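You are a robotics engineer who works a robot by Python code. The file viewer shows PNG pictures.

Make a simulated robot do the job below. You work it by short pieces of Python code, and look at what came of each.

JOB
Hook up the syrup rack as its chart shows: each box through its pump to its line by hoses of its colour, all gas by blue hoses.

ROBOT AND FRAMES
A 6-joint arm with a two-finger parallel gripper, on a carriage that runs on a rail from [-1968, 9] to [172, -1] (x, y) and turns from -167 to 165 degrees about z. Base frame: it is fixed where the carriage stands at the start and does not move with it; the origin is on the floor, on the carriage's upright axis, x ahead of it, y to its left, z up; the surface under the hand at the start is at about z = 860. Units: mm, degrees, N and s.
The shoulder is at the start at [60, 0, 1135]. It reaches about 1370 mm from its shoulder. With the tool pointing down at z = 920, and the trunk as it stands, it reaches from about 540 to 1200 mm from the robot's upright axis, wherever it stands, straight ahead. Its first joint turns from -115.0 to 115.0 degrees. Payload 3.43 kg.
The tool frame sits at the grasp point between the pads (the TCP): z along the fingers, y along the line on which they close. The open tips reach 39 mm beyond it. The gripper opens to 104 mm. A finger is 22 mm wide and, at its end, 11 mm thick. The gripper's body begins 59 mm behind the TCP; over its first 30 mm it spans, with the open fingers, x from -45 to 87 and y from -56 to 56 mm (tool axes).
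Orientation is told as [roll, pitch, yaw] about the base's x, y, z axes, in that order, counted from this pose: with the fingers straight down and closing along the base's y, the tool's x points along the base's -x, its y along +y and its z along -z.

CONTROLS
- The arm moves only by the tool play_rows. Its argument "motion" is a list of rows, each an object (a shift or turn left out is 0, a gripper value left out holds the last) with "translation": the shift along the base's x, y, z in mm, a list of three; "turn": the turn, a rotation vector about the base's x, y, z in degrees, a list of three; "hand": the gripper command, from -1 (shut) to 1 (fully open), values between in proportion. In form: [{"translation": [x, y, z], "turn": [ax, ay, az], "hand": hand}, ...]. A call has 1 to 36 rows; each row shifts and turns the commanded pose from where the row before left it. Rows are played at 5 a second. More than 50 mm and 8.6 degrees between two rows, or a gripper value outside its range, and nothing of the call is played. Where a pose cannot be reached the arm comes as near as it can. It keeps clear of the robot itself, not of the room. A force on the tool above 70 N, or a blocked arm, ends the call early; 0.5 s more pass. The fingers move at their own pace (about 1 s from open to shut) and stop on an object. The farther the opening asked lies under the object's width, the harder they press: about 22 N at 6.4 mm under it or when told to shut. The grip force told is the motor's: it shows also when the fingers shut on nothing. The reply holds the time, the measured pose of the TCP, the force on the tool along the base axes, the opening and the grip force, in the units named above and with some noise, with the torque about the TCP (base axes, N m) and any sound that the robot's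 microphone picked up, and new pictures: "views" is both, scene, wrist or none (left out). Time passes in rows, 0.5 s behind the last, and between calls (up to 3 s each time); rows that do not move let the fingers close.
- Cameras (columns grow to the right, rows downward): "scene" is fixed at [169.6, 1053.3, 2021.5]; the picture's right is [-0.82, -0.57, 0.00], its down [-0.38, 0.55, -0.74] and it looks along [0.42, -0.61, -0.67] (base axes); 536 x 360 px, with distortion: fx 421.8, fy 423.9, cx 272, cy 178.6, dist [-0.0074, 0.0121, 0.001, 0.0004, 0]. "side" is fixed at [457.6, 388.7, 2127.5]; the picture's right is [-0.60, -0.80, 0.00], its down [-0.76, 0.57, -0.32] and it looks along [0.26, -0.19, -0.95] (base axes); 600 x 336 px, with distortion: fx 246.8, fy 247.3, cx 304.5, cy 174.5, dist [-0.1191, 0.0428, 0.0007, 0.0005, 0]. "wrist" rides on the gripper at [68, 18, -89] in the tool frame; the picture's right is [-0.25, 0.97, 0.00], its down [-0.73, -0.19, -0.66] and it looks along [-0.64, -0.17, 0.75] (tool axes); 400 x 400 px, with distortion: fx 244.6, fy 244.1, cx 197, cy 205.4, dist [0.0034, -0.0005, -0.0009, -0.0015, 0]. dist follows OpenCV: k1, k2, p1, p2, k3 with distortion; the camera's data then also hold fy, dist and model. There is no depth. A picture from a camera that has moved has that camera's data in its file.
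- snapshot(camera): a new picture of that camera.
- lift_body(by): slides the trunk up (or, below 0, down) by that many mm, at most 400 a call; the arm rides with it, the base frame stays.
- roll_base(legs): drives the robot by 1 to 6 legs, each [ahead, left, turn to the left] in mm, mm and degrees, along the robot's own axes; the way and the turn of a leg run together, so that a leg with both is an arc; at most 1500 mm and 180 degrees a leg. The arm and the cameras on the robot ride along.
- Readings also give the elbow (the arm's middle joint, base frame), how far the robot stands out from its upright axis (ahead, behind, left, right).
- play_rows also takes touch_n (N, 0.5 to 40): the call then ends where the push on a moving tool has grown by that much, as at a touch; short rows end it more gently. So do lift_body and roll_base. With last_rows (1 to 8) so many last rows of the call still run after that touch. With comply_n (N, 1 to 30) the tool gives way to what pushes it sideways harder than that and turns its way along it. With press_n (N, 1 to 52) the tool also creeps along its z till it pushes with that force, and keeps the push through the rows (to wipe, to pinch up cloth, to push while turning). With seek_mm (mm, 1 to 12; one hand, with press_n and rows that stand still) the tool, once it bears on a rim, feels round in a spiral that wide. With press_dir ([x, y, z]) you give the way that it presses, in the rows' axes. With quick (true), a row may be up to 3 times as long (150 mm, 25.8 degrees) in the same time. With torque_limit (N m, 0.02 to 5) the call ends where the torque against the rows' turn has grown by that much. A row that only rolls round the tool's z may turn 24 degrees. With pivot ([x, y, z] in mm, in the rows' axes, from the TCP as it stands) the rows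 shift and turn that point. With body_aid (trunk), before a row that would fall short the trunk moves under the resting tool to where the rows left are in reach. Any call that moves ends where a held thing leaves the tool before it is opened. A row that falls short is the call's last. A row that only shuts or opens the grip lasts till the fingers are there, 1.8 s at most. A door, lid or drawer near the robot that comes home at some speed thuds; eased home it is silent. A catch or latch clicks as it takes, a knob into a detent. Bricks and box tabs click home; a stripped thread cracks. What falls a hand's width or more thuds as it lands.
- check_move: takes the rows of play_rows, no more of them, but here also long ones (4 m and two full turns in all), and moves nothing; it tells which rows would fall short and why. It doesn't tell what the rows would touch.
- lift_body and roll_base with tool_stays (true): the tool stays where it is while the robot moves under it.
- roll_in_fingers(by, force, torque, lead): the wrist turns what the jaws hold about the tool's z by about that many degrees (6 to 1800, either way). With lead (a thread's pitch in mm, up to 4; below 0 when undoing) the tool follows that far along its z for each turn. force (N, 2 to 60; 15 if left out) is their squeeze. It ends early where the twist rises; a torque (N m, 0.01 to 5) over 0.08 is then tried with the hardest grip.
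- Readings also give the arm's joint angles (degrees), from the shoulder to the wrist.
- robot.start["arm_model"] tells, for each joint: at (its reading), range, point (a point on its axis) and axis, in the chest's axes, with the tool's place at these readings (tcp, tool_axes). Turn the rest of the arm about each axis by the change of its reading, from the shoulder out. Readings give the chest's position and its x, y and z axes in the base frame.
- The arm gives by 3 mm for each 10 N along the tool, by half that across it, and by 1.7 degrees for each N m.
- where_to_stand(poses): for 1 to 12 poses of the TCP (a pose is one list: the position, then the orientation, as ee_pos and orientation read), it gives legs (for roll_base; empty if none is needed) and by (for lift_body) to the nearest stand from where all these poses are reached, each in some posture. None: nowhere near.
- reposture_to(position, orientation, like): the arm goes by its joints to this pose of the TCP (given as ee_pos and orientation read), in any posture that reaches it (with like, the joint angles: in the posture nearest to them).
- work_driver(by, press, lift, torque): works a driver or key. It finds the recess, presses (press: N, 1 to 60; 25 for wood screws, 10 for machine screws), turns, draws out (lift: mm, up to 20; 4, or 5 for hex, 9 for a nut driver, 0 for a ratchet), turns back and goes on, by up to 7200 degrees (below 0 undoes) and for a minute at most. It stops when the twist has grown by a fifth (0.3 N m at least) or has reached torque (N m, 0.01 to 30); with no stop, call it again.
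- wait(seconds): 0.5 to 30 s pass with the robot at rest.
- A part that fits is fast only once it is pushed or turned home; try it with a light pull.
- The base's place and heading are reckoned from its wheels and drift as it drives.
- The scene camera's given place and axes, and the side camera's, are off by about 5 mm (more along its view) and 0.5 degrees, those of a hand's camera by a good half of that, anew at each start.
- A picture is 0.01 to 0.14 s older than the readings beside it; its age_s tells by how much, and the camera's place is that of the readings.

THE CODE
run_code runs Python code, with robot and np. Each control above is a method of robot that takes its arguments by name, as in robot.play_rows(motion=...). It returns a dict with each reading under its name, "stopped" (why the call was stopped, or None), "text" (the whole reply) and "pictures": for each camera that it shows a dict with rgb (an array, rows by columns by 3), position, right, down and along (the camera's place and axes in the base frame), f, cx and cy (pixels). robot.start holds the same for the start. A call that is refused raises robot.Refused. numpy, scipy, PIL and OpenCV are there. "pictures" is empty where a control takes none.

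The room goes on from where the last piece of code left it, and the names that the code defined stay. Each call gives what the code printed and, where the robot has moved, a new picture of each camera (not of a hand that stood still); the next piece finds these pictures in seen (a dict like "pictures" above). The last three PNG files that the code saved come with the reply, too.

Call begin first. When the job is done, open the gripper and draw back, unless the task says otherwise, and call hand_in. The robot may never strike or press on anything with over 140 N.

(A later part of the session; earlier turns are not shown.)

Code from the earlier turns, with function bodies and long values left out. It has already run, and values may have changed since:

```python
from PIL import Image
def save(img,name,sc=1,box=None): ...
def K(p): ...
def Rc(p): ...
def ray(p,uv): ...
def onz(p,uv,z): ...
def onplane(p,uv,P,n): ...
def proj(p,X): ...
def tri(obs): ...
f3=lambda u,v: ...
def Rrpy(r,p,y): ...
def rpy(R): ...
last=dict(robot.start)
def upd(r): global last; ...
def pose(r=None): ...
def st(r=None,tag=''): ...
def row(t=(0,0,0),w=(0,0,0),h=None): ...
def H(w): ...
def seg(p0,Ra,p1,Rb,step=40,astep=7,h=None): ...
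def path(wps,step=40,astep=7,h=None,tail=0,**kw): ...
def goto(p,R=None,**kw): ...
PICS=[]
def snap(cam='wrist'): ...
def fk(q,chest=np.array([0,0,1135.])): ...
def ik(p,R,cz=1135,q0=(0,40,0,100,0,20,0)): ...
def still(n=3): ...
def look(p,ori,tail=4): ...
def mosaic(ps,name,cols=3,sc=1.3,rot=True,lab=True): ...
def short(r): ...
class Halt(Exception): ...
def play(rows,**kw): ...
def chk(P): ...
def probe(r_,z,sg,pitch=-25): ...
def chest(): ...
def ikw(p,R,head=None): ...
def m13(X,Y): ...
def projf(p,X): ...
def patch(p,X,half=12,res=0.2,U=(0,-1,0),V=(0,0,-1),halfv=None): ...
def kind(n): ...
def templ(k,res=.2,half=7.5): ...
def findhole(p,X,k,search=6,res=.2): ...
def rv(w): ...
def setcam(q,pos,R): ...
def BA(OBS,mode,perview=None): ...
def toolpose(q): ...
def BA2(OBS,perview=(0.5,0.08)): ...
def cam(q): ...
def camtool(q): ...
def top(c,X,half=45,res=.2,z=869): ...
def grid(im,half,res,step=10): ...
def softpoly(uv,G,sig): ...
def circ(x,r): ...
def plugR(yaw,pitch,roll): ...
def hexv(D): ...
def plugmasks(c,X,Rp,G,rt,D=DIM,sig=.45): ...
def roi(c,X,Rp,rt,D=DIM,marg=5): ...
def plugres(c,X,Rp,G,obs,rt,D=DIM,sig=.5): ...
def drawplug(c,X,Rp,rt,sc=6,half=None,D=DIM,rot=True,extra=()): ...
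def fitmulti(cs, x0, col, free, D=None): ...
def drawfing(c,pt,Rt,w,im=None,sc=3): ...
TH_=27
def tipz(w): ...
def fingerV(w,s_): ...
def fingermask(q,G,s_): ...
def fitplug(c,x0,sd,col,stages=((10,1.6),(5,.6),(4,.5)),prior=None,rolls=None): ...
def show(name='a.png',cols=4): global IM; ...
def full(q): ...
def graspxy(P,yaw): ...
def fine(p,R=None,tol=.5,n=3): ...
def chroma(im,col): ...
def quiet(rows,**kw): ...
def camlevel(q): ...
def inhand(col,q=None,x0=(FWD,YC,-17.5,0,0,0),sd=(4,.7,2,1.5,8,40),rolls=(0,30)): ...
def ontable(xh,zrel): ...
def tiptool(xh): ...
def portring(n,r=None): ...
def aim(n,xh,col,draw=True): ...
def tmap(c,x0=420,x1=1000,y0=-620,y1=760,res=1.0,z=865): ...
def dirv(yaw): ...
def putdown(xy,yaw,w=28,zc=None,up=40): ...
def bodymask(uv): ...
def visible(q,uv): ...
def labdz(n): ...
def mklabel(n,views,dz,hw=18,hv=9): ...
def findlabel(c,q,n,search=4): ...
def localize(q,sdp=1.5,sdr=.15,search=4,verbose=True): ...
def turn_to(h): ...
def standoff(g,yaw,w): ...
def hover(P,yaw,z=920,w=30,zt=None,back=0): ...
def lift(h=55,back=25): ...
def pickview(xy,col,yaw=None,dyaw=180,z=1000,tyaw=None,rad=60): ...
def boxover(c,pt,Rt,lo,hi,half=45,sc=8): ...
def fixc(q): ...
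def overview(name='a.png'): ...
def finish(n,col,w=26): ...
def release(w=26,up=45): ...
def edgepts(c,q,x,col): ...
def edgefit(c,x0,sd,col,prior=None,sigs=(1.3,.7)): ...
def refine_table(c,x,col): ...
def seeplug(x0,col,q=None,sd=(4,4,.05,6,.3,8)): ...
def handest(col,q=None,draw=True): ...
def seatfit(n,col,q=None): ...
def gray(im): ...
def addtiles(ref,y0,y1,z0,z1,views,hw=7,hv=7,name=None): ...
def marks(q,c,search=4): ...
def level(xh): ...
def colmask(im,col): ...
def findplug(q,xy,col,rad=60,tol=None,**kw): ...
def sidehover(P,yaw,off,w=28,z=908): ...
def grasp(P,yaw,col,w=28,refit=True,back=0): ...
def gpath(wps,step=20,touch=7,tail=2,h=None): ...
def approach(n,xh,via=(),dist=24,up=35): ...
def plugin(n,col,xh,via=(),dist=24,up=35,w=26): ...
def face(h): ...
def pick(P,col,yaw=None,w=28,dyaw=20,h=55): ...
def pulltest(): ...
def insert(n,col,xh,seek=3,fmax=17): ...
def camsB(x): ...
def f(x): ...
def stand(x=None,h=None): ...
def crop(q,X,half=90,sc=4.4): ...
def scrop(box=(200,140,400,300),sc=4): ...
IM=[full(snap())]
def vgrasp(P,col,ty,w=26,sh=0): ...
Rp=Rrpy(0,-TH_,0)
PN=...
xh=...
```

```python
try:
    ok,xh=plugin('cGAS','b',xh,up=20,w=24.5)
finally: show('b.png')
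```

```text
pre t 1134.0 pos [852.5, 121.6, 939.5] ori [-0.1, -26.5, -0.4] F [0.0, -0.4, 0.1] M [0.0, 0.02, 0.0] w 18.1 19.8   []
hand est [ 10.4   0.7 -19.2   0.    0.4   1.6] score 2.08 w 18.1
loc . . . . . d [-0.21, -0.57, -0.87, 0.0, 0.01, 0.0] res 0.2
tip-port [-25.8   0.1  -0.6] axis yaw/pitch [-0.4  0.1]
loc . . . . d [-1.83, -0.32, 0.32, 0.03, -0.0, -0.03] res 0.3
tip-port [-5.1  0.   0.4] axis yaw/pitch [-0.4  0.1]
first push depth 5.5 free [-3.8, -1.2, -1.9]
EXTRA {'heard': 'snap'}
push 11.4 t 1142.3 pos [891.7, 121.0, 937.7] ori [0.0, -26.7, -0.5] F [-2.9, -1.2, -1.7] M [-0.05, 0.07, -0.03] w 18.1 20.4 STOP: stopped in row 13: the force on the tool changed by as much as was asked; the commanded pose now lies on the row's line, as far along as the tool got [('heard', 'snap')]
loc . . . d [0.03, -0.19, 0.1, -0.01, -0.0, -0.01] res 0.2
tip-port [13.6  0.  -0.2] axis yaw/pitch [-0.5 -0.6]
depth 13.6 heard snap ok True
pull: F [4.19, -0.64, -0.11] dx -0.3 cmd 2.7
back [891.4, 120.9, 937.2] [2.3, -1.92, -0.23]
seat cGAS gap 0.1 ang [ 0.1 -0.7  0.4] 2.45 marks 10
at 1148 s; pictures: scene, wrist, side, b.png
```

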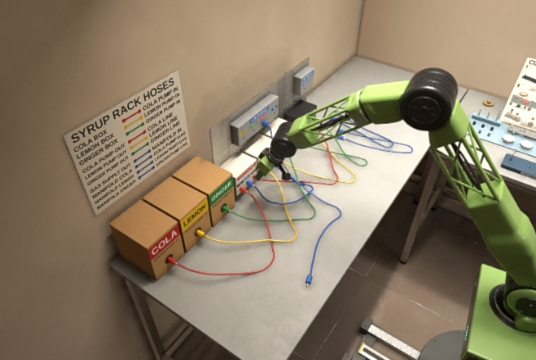

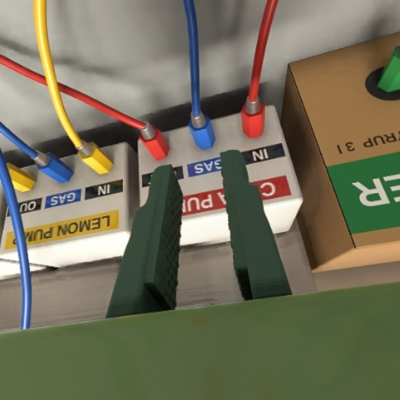

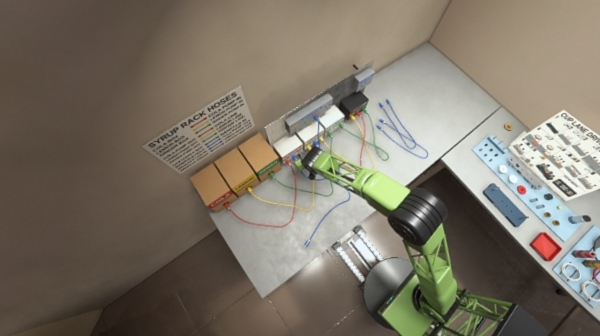

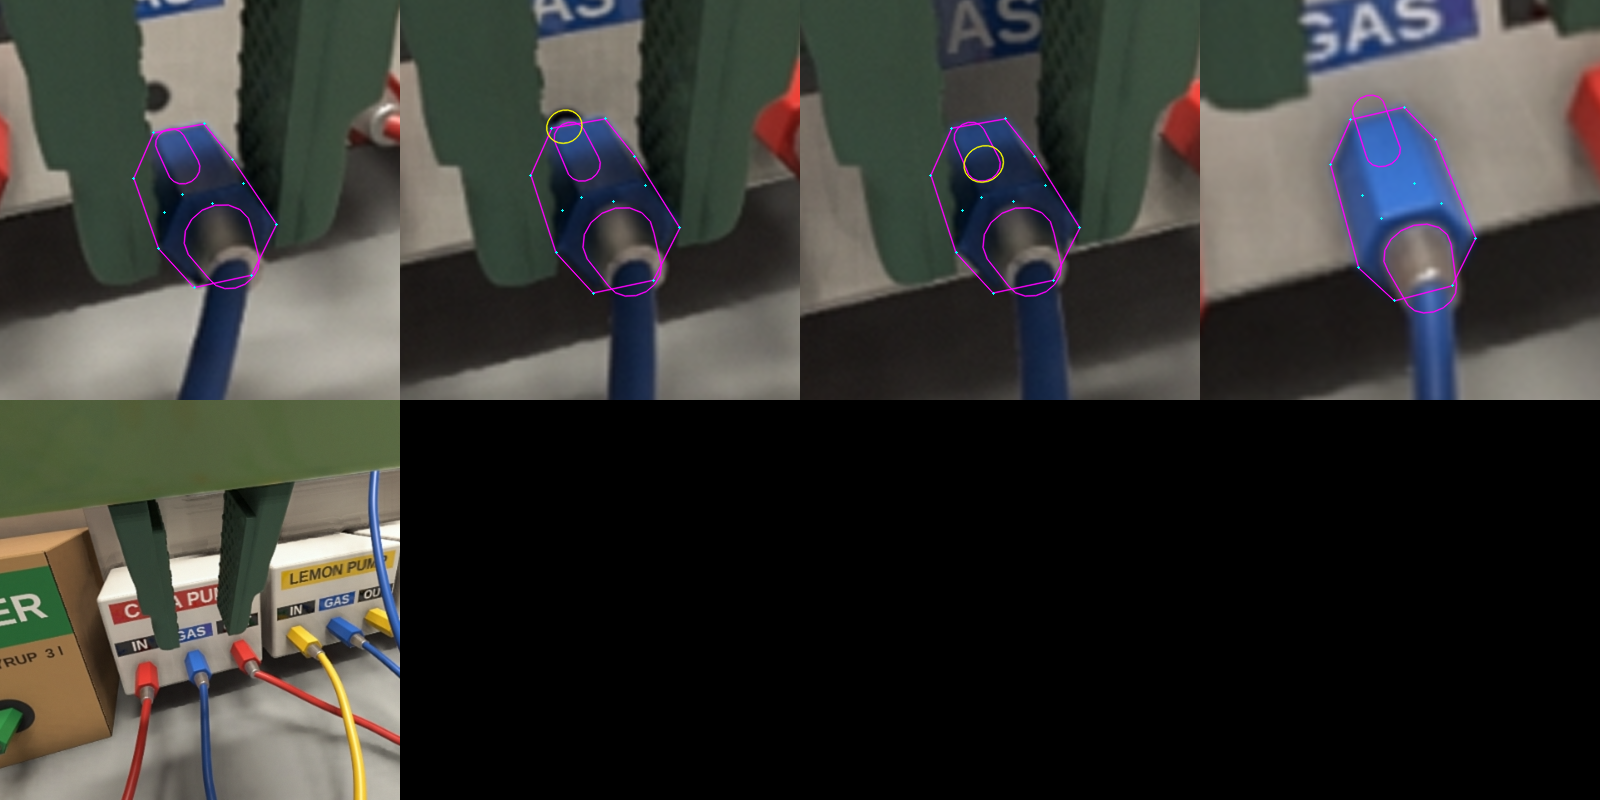

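```python
try:
    path([([790,150,1060],Rp),([680,200,1080],Rrpy(0,-TH_,60))],tail=0)
    stand(None,19)
    for p_,y_ in(([500,330,886],95),([500,270,990],95),([560,250,1100],85),([700,120,1150],40),([860,66,1130],0),([942,66,1093],0)): print(p_,ikw(np.array(p_,float),Rrpy(0,-TH_,y_)))
    Pg=onz(fixc(snap('scene')),(308.5,281),868);print(Pg)
    P,e=pickview(Pg[:2],'b',yaw=95,dyaw=45,rad=40,tyaw=95,z=990);print(P,e);PB1=P
    IM.append(full(PICS[-1]));print(ikw(np.array([P[0],P[1],886]),Rrpy(0,-TH_,P[2])))
finally: show('b.png')
```

```text
stand [-136.8, 3.7, 18.7] [624.3, 357.7, 1076.6]  {}
[500, 330, 886] (array([  -1.2,   31.6,    0. ,  125.6,   61.6,   29.9, -131.3]), np.float64(0.0))
[500, 270, 990] (array([   4.2,   22.8,    0. ,  123.4,   46.1,   38.4, -118.3]), np.float64(0.0))
[560, 250, 1100] (array([  6.9,  18.7,   0. , 112.5,  36.6,  46.7, -98.1]), np.float64(0.0))
[700, 120, 1150] (array([ 15.8,  20.9,   0. , 101.5,  26. ,  38.4, -54.8]), np.float64(0.0))
[860, 66, 1130] (array([15.7, 32.1,  0. , 83.7, -2.4, 37.2,  4.7]), np.float64(0.0))
[942, 66, 1093] (array([16. , 40.1,  0. , 72.5, -2. , 40.4,  4.1]), np.float64(0.0))
[507.3 338.8 868. ]
plug [510.6 331.  868.  107.8  -2.2  -1.6] err 0.085
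  refined [510.3 331.1 868.  107.3   0.1   2.7] 2.7
[510.3 331.1 107.3] 0.08532557452565993
(array([  -0.7,   33. ,    0. ,  121.7,   51.3,   35.6, -132.9]), np.float64(0.0))
at 1154 s; pictures: scene, wrist, side, b.png
```

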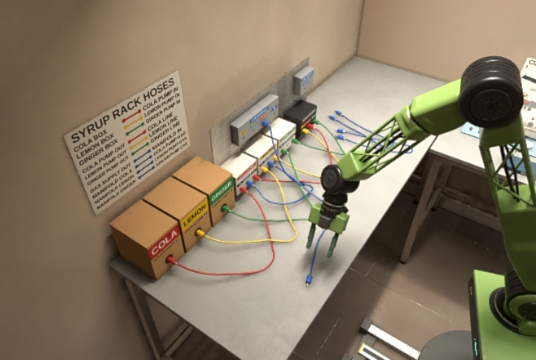

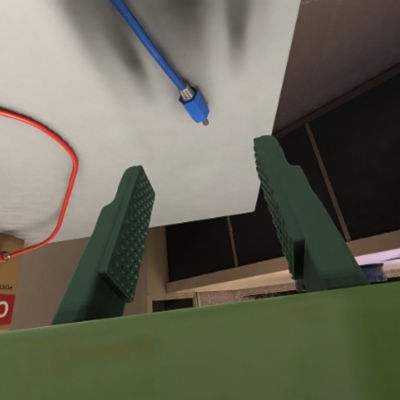

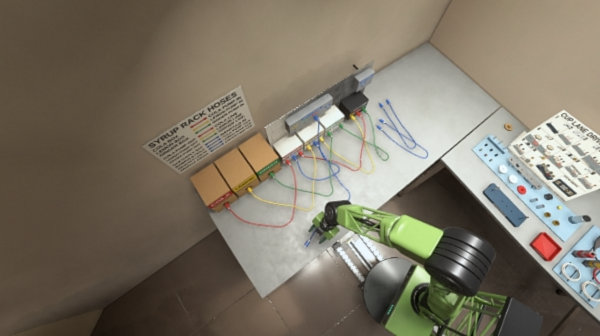

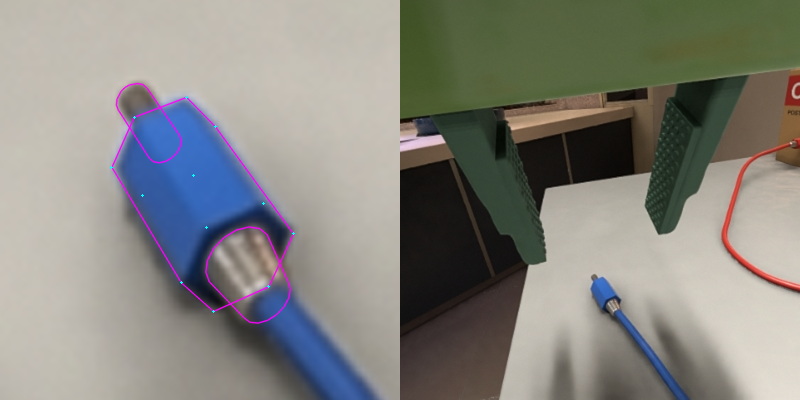

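```python
try:
    xh=pick(PB1,'b',h=95)
    gpath([([580,290,1030],Rrpy(0,-TH_,80)),([710,210,1090],Rrpy(0,-TH_,45)),([860,80,1125],Rp)],touch=5);st()
    approach('mLem',xh,up=20)
    xh=handest('b');level(xh);e,k=aim('mLem',xh,'b');print(e,k);IM.append(full(PICS[-1]))
finally: show('b.png')
```

```text
plug [510.4 331.1 868.  107.   -0.5   0.7] err 0.107
  refined [510.3 331.  868.  107.   -0.    0. ] 2.26
plug [511.  330.1 867.9 106.9   0.8   2.9] err 0.14 edge 2.31
corr [ 0.7 -1.8]
down 887.0 touch
grip t 1161.1 pos [514.5, 321.5, 886.8] ori [0.1, -27.0, 107.0] F [-0.7, 1.1, 3.7] M [0.05, -0.01, -0.02] w 18.3 20.1   []
hand est [ 10.8   0.7 -19.3   0.    0.3   3. ] score 2.25 w 18.3
 t 1180.7 pos [858.0, 78.9, 1127.4] ori [-0.2, -27.2, 0.1] F [-0.4, 0.6, -0.6] M [0.02, -0.01, 0.01] w 18.3 20.5   []
pre t 1184.2 pos [903.6, 65.7, 1095.0] ori [-0.1, -27.1, -0.3] F [0.4, -0.3, -0.8] M [-0.02, -0.02, -0.03] w 18.3 20.2   []
hand est [ 10.8   0.7 -19.5   0.    0.3   2.2] score 1.86 w 18.3
loc . . . . . . . . . . . . . . . . . . d [-0.01, 0.18, -0.27, -0.05, -0.04, -0.03] res 0.9
tip-port [-24.    0.    1.4] axis yaw/pitch [-0.4 -0.1]
[-24.    0.    1.4] 18
at 1184 s; pictures: scene, wrist, side, b.png
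```

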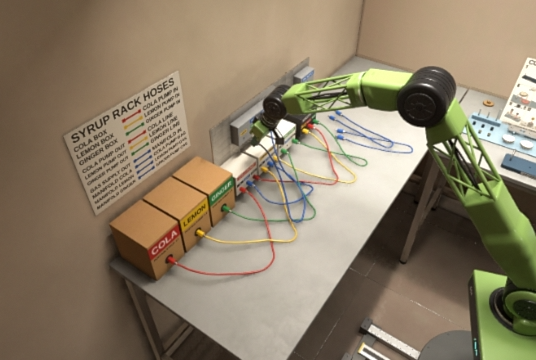

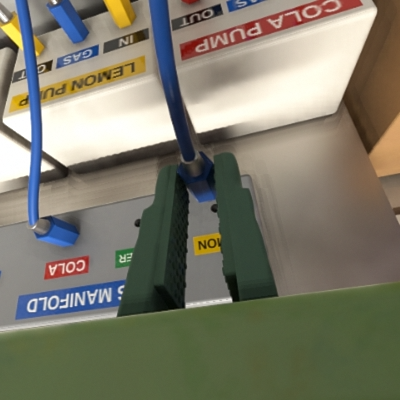

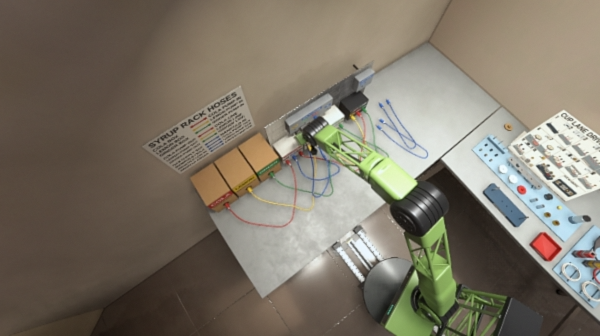

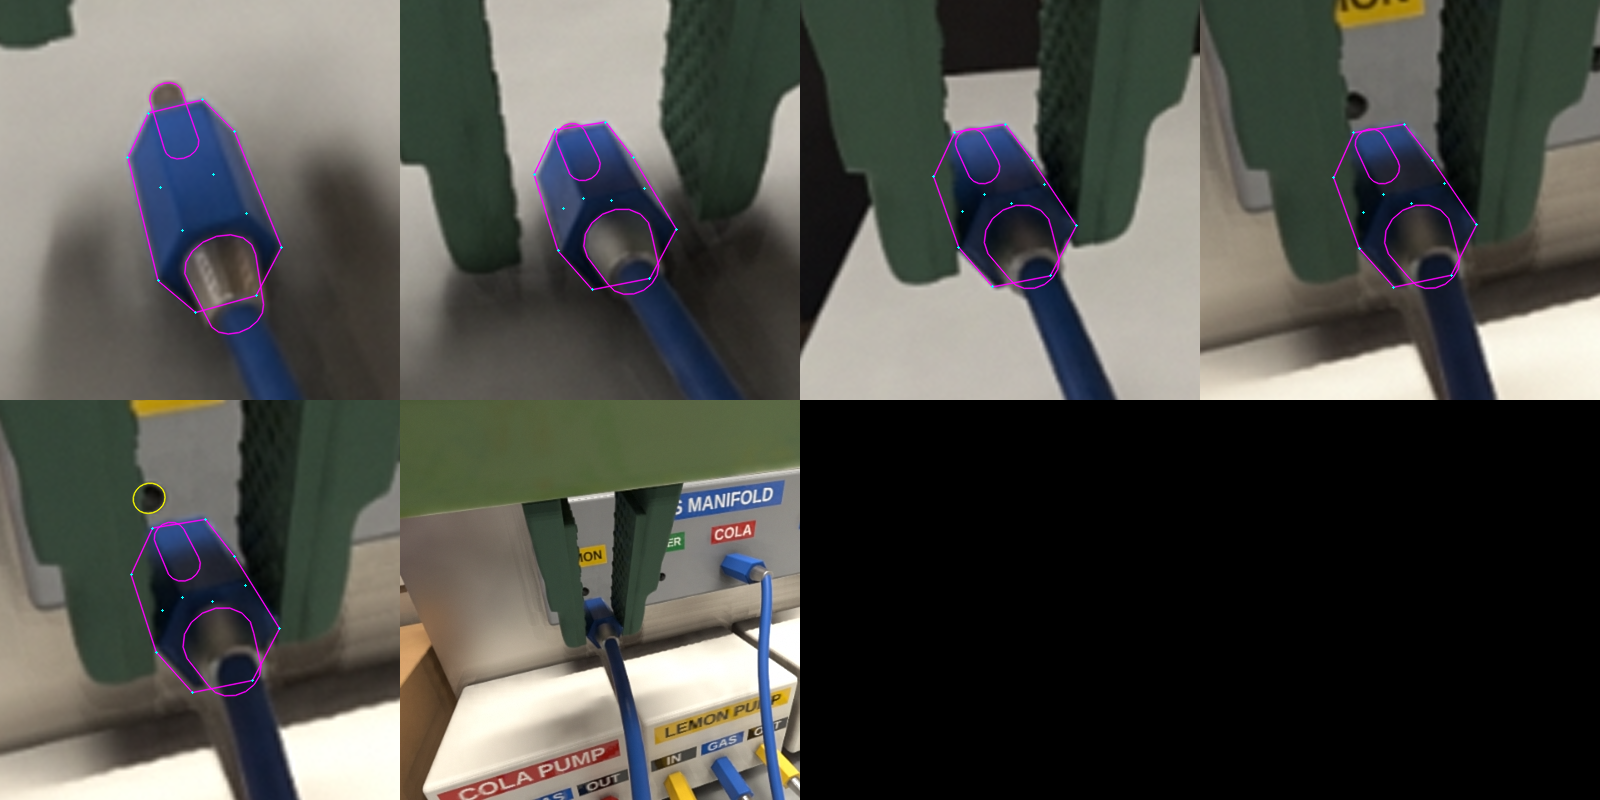

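```python
try:
    ok=insert('mLem','b',xh)
    if ok:
        finish('mLem','b')
        goto([790,66,1190],Rp,tail=0);stand(None,-15);st()
        path([([680,-480,1060],Rrpy(0,-12,0))],h=H(70),tail=3)
        q=snap();IM.append(full(q));Image.fromarray(tmap(cam(q),560,920,-640,-320,.4,865)).save('c.png')
finally: show('b.png')
```

```text
loc . . . . . . . . . . . . . . . . . . d [-0.01, 0.18, -0.28, -0.05, -0.04, -0.03] res 1.0
tip-port [-24.    0.    1.4] axis yaw/pitch [-0.4 -0.1]
loc mGin . . . . . . . . . . . d [0.25, -0.37, -0.39, 0.09, 0.06, 0.02] res 0.6
tip-port [-4.1 -0.1  0. ] axis yaw/pitch [-0.4 -0.1]
first push depth 8.4 free [-1.9, -1.0, -3.0]
EXTRA {'heard': 'snap'}
push 14.4 t 1191.5 pos [941.4, 65.3, 1093.4] ori [0.0, -26.6, -0.6] F [-5.9, -1.0, -1.9] M [-0.06, 0.13, -0.03] w 18.3 21.1 STOP: stopped in row 12: the force on the tool changed by as much as was asked; the commanded pose now lies on the row's line, as far along as the tool got [('heard', 'snap')]
loc mGin . . . . . . d [0.07, 0.53, -0.46, -0.0, 0.05, 0.05] res 0.4
tip-port [13.9 -0.  -0.6] axis yaw/pitch [-0.5 -0.7]
depth 13.9 heard snap ok True
pull: F [6.06, -0.15, 0.97] dx 1.0 cmd 3.3
back [942.5, 66.3, 1094.0] [-0.23, -0.02, 0.68]
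seat mLem gap 0.4 ang [-0.1 -0.6 61.2] 2.26 marks 11
stand [-130.3, -0.1, -15.0] [668.6, -462.9, 1190.7]  {}
 t 1200.8 pos [668.6, -462.9, 1190.7] ori [0.1, -26.9, -34.0] F [0.8, -0.2, 0.4] M [-0.03, -0.02, 0.02] w 26.1 0.1   []
at 1203 s; pictures: scene, wrist, side, c.png, b.png
```

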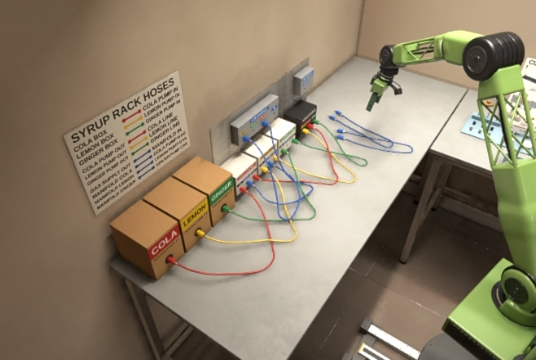

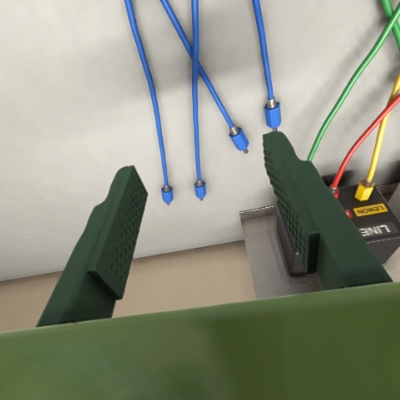

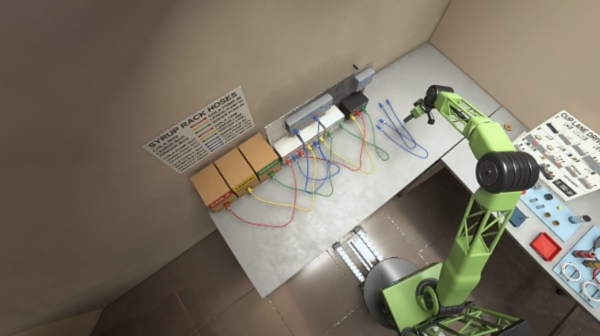

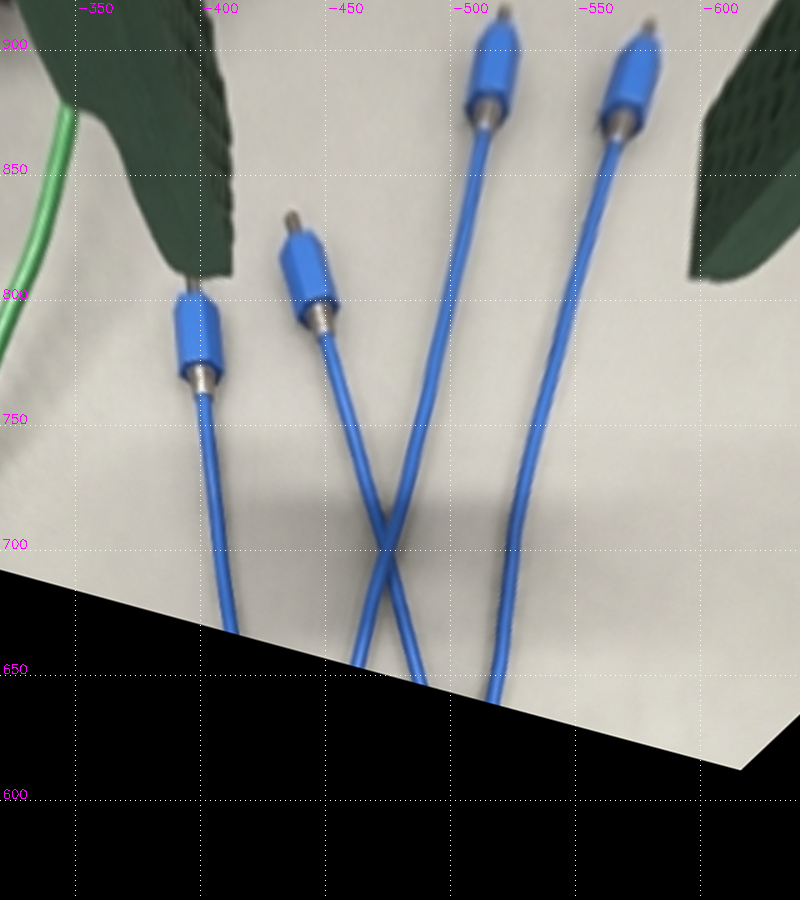

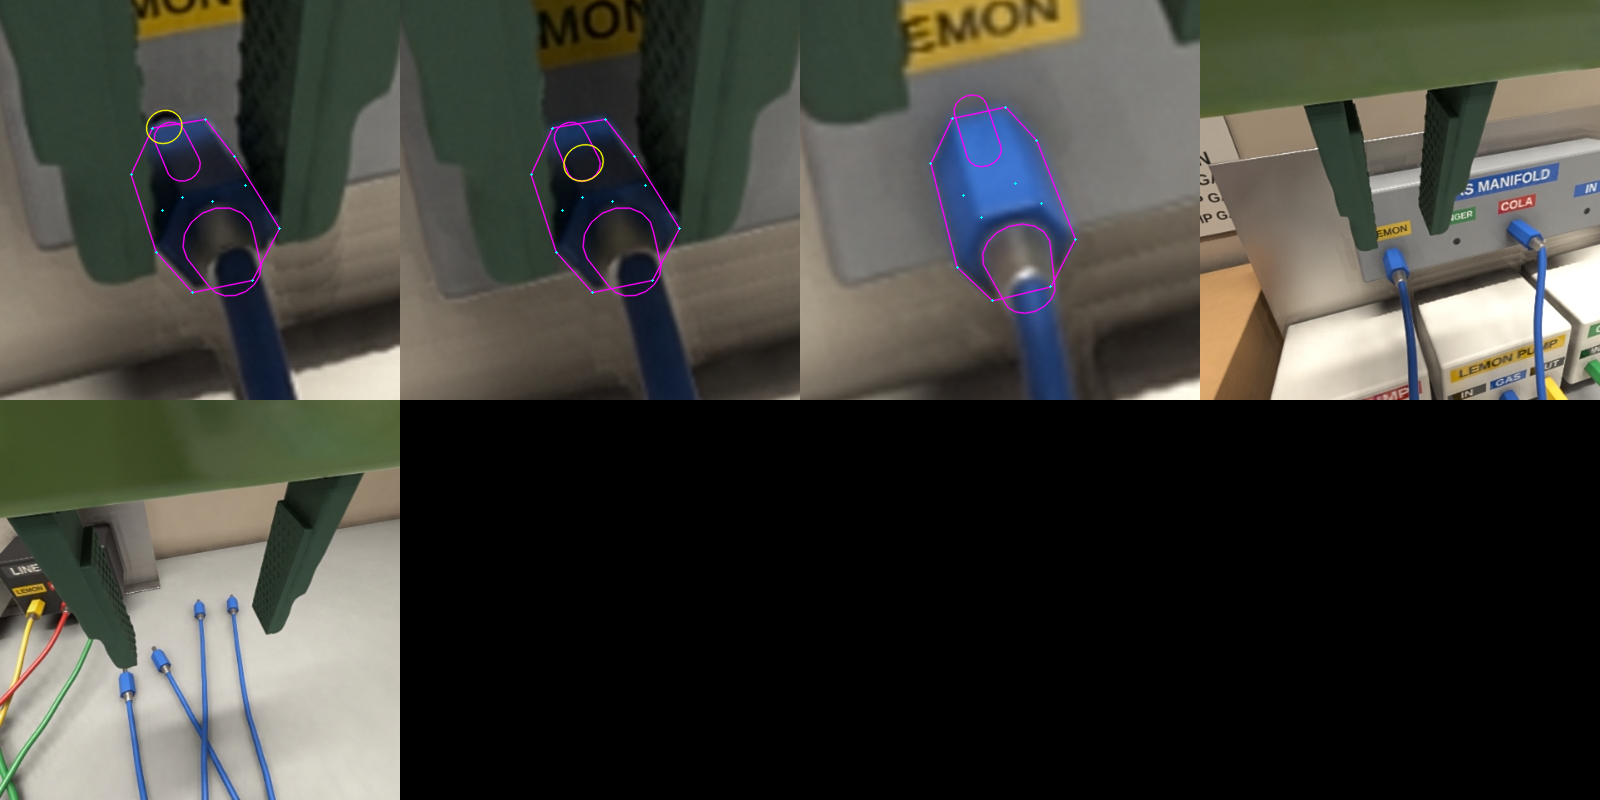

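```python
try:
    q=look([560,-480,1040],(0,-5,0));IM.append(tmap(cam(q),460,740,-620,-340,.5,865))
    P,e=pickview((886,-518),'b',yaw=-10,dyaw=25,rad=28);print(P,e)
    xh=pick(P,'b',h=95)
    gpath([([790,-420,1050],Rrpy(0,-TH_,10)),([740,-270,1080],Rrpy(0,-TH_,25))],touch=5);st()
    IM.append(scrop((260,80,440,240)))
finally: show('b.png')
```

```text
EXTRA {'out of reach, approached as far as the arm can': "row 4 (row 4: the arm would meet the robot's body; short by 17.0 mm and 1.0 degrees)"}
Traceback (most recent call last):
  File "code7", line 5, in look
    r=goto(p,Rrpy(*ori),tail=tail); return snap()
  File "code3", line 37, in goto
    def goto(p,R=None,**kw): return path([(p,R)],**kw)
                                    ~~~~^^^^^^^^^^^^^^
  File "code3", line 34, in path
    r=play(rows[:36],**kw); rows=rows[36:]
  File "code9", line 10, in play
    if short(r): raise Halt(str(short(r)))
                 ^^^^^^^^^^^^^^^^^^^^^^^^^
Halt: ["out of reach, approached as far as the arm can: row 4 (row 4: the arm would meet the robot's body; short by 17.0 mm and 1.0 degrees)"]
at 1204 s; pictures: scene, wrist, side
```

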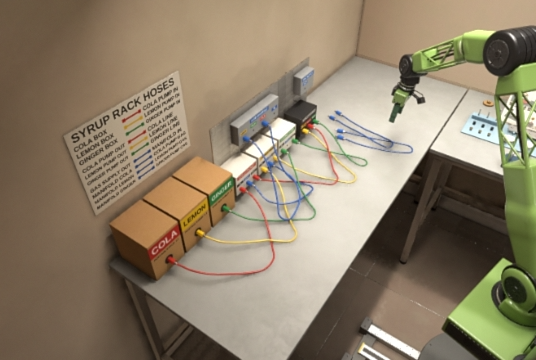

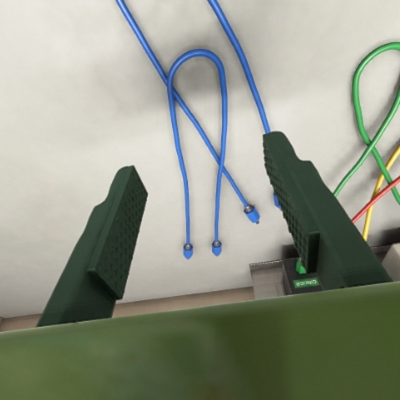

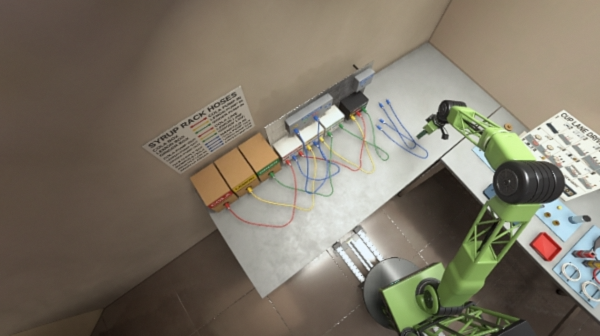

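```python
try:
    st();print(last['joint angles'])
    Image.fromarray(tmap(cam(snap()),500,780,-620,-340,.4,865)).save('c.png')
    quiet([row((30,15,0)),row((35,10,0)),row()])
    P,e=pickview((886,-518),'b',yaw=-10,dyaw=25,rad=28);print(P,e)
    xh=pick(P,'b',h=95)
    gpath([([790,-420,1050],Rrpy(0,-TH_,10)),([740,-270,1080],Rrpy(0,-TH_,25))],touch=5);st()
    IM.append(scrop((260,80,440,240)))
finally: show('b.png')
```

```text
t 1204.5 pos [577.0, -479.6, 1042.9] ori [-0.1, -6.4, 0.4] F [-0.5, -0.5, 0.1] M [-0.01, 0.01, -0.03] w 70.1 0.1   []
[21.3, 30.0, 0.0, 96.6, 4.9, 48.3, -39.9]
plug [ 885.5 -516.9  868.    -9.9   -2.     2.3] err 0.079
  refined [ 885.5 -516.8  868.   -10.1   -0.     1.5] 2.74
[ 885.5 -516.8  -10.1] 0.07861036634556995
plug [ 884.9 -516.9  868.    -9.9    0.1   -0.7] err 0.119
  refined [ 884.7 -516.8  868.   -10.2   -0.1   -1.6] 1.98
plug [ 887.4 -517.4  868.   -10.    -0.     1.2] err 0.152 edge 2.37
corr [3.4 0.1]
down 888.1 touch
grip t 1214.8 pos [876.6, -515.2, 887.0] ori [0.2, -26.9, -10.0] F [0.8, -0.3, 3.7] M [0.0, 0.02, -0.02] w 18.5 21.5   []
hand est [  9.5   0.7 -19.5   0.    0.1   3.2] score 2.18 w 18.5
 t 1228.5 pos [740.7, -272.4, 1078.7] ori [-0.1, -27.4, 24.6] F [0.2, -0.8, 0.0] M [-0.01, -0.03, -0.01] w 18.5 21.5   []
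at 1229 s; pictures: scene, wrist, side, c.png, b.png
```

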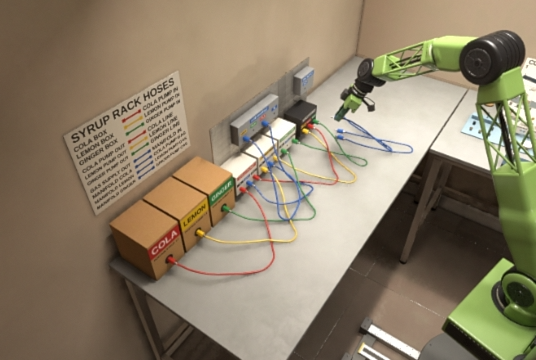

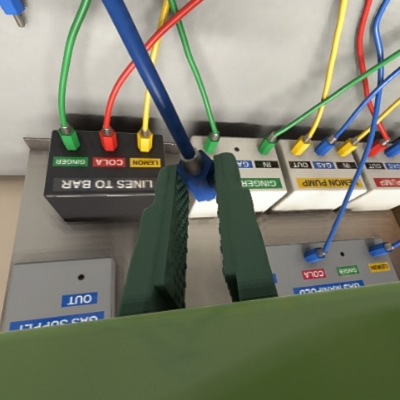

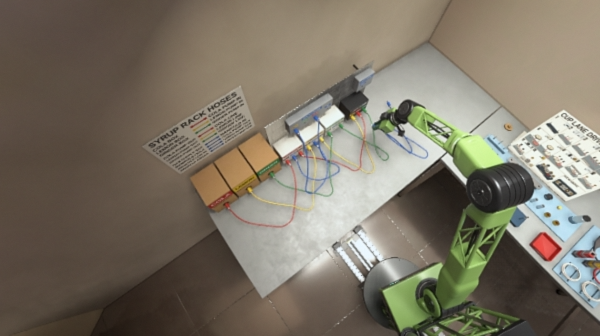

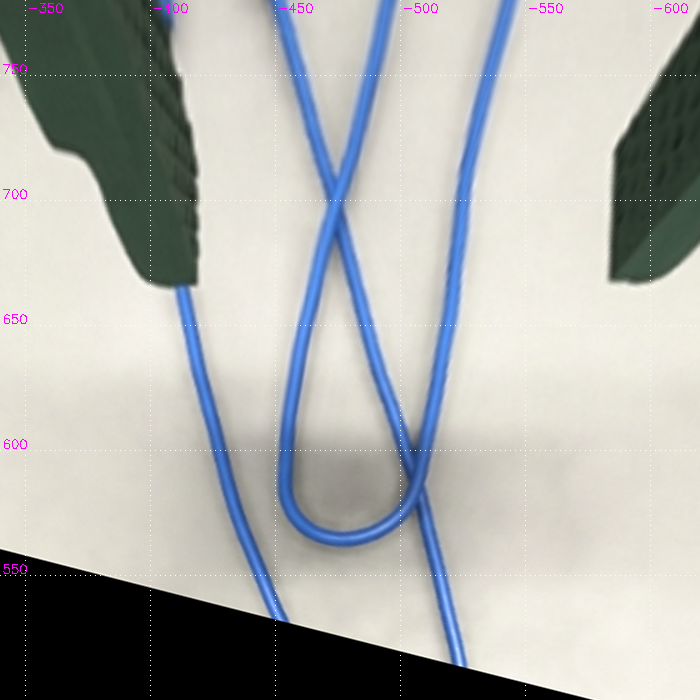

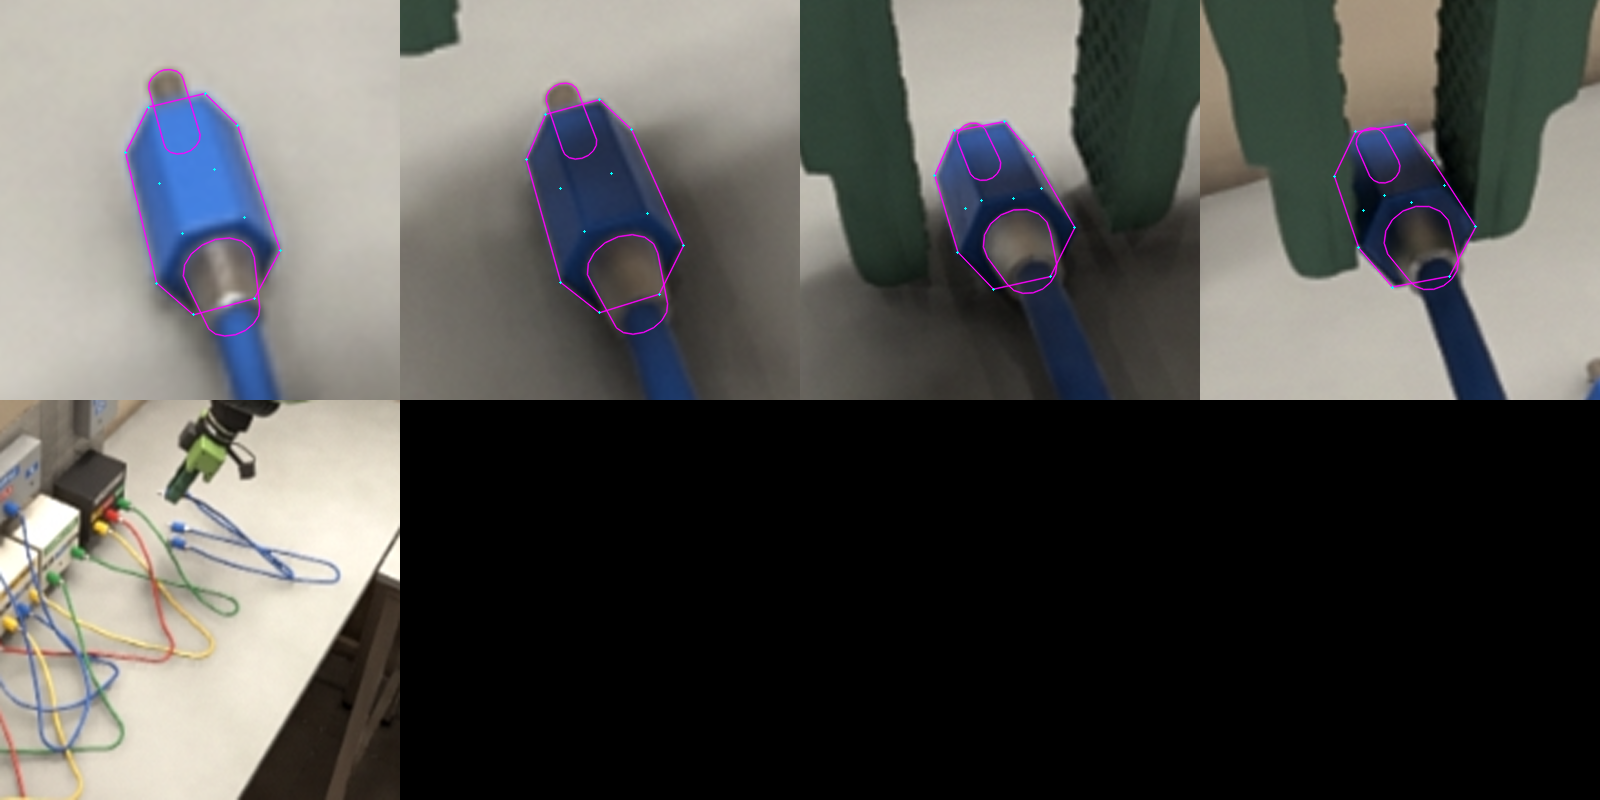

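```python
try:
    gpath([([790,-175,1060],Rrpy(0,-TH_,10)),([830,-162,1005],Rp)],touch=5);st()
    IM.append(scrop((260,80,440,240)))
    ok,xh=plugin('gGAS','b',xh,w=24.5)
finally: show('b.png')
```

```text
t 1236.5 pos [829.8, -159.0, 1005.2] ori [0.2, -26.8, 0.5] F [-0.1, 0.3, 0.2] M [0.0, 0.02, 0.03] w 18.5 22.0   []
pre t 1240.5 pos [854.5, -160.0, 937.8] ori [0.2, -27.0, -0.5] F [0.8, 0.6, 0.1] M [0.0, 0.02, 0.03] w 18.5 21.5   []
hand est [  9.5   0.7 -19.5   0.    0.    1.5] score 1.95 w 18.5
loc . . d [-0.15, -0.44, 0.01, -0.0, -0.0, -0.0] res 0.2
tip-port [-23.8  -1.4  -0.2] axis yaw/pitch [-0.4 -0.1]
loc . . . d [-0.69, 0.47, -0.36, -0.03, 0.0, 0.01] res 0.2
tip-port [-4.7  0.1  0.6] axis yaw/pitch [-0.4 -0.1]
first push depth 5.7 free [-2.0, -0.8, -1.6]
EXTRA {'heard': 'snap'}
push 14.0 t 1248.0 pos [892.9, -158.4, 938.4] ori [0.1, -26.3, -0.7] F [-3.8, -2.2, 0.4] M [-0.1, 0.01, 0.05] w 18.5 21.6 STOP: stopped in row 14: the force on the tool changed by as much as was asked; the commanded pose now lies on the row's line, as far along as the tool got [('heard', 'snap')]
loc . . d [-0.2, -0.36, -0.49, 0.01, 0.0, -0.01] res 0.0
tip-port [14.5  0.  -0.8] axis yaw/pitch [-0.6 -0.8]
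depth 14.5 heard snap ok True
pull: F [6.13, -3.54, -1.8] dx -0.3 cmd 2.9
back [892.6, -158.5, 938.1] [1.01, -2.94, -1.77]
seat gGAS gap -0.1 ang [-0.  -0.6  0.6] 2.52 marks 8
at 1254 s; pictures: scene, wrist, side, b.png
```

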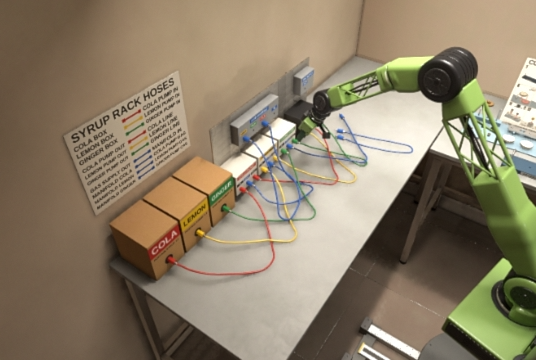

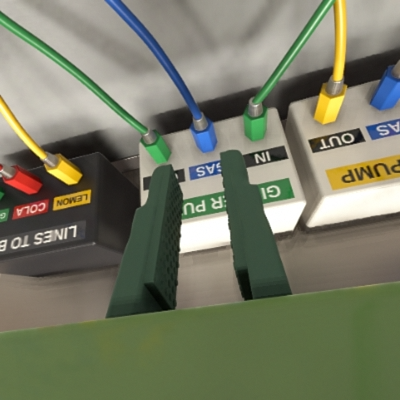

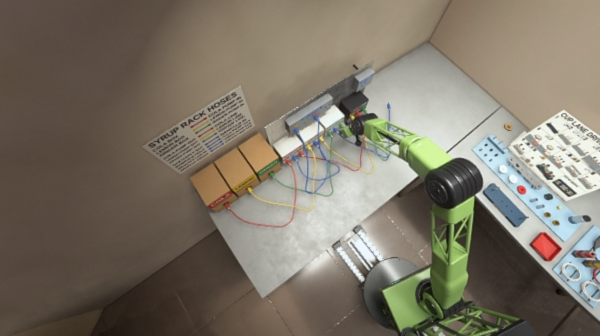

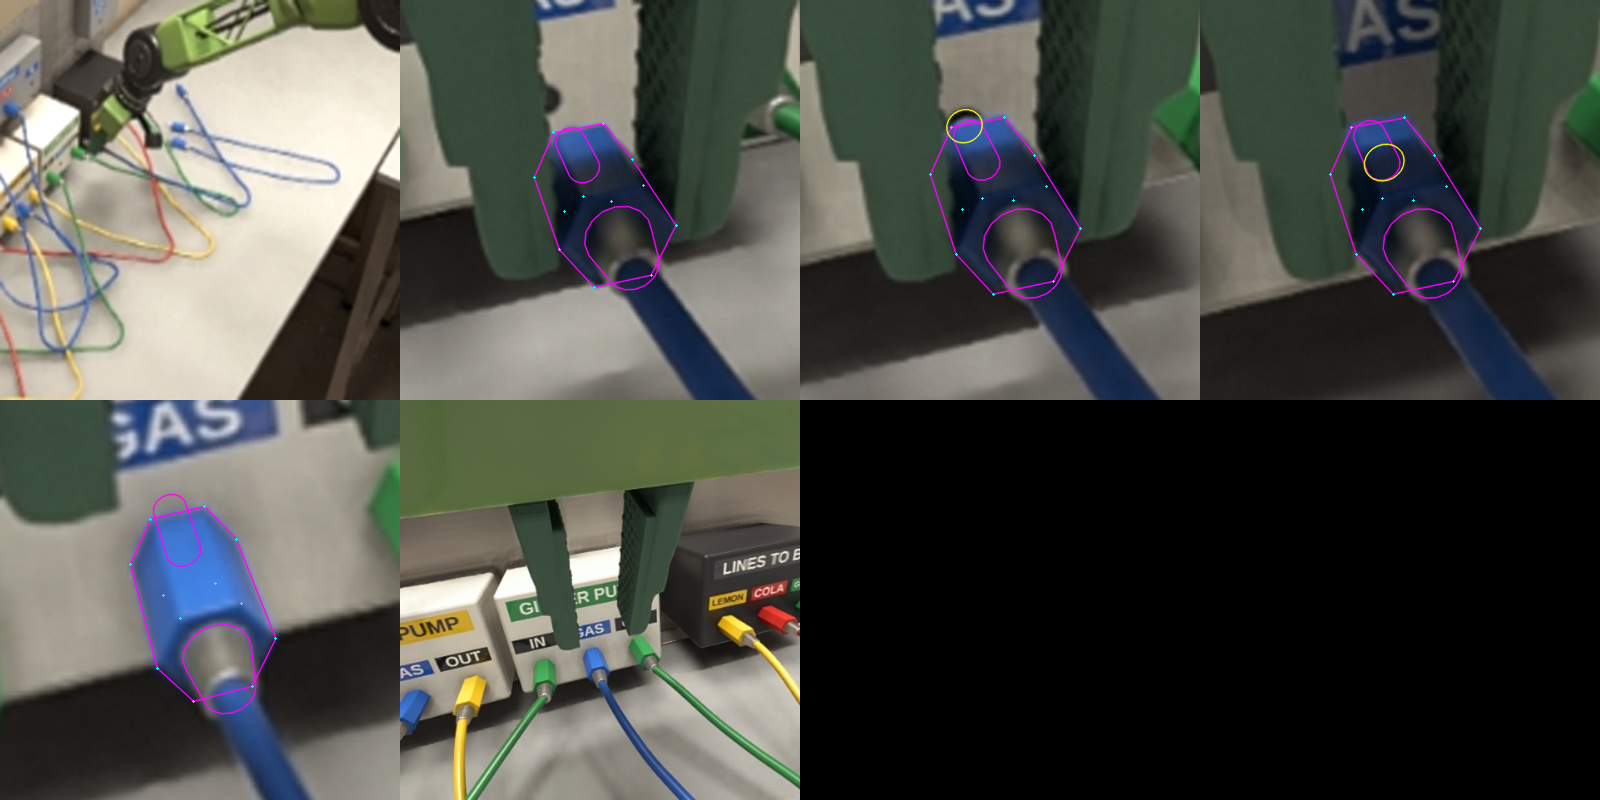

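```python
try:
    goto([800,-220,1060],Rp,tail=0)
    Pg=onz(fixc(snap('scene')),(342,117),868);print(Pg)
    P,e=pickview(Pg[:2],'b',yaw=-35,dyaw=35,rad=35);print(P,e);IM.append(full(PICS[-1]))
    print(ikw(np.array([P[0],P[1],886]),Rrpy(0,-TH_,P[2])))
    xh=pick(P,'b',h=95)
    gpath([([800,-470,1110],Rrpy(0,-TH_,-20)),([730,-280,1170],Rp),([760,-80,1160],Rrpy(0,-TH_,15)),([860,4,1130],Rp)],touch=5);st()
    IM.append(scrop((230,80,430,260)))
    approach('mGin',xh,up=20)
    xh=handest('b');level(xh);e,k=aim('mGin',xh,'b');print(e,k);IM.append(full(PICS[-1]))
finally: show('b.png')
```

```text
[ 849.7 -551.6  868. ]
plug [ 852.9 -552.8  868.   -36.8   -1.4   -1.6] err 0.083
  refined [ 852.7 -552.8  868.   -36.9    0.     0. ] 2.73
[ 852.7 -552.8  -36.9] 0.08326323952547376
(array([14.3, 52.2,  0. , 73.2, -7.2, 28. , 13. ]), np.float64(0.0))
plug [ 853.7 -552.7  868.   -36.6   -0.1   -0.8] err 0.118
  refined [ 854.  -552.8  868.   -37.1    0.8    0.2] 2.07
plug [ 853.3 -552.7  868.   -36.4    0.    -1.2] err 0.113 edge 2.4
corr [-1.2  1.2]
down 887.3 touch
grip t 1265.0 pos [846.0, -547.5, 888.4] ori [-0.2, -26.9, -36.8] F [-0.3, 0.8, 2.5] M [0.0, 0.02, 0.01] w 18.4 20.6   []
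hand est [  9.5   0.7 -19.2   0.   -0.2   2.6] score 2.28 w 18.4
 t 1295.6 pos [856.6, 6.6, 1130.7] ori [0.0, -26.8, 0.0] F [-0.4, -0.4, -1.1] M [0.01, -0.03, 0.02] w 18.4 20.6   []
pre t 1299.5 pos [905.3, 5.4, 1092.8] ori [0.0, -26.8, 0.0] F [0.2, -0.3, -0.3] M [0.04, -0.01, -0.01] w 18.4 21.0   []
hand est [  9.1   0.7 -19.1   0.    0.2   2.7] score 1.72 w 18.4
loc mIN . . . . . . . . . . . . . . . d [-0.4, 0.07, 0.04, 0.02, 0.0, 0.01] res 0.7
tip-port [-24.3   0.1  -0. ] axis yaw/pitch [ 0.1 -0.3]
[-24.3   0.1  -0. ] 16
at 1300 s; pictures: scene, wrist, side, b.png
```

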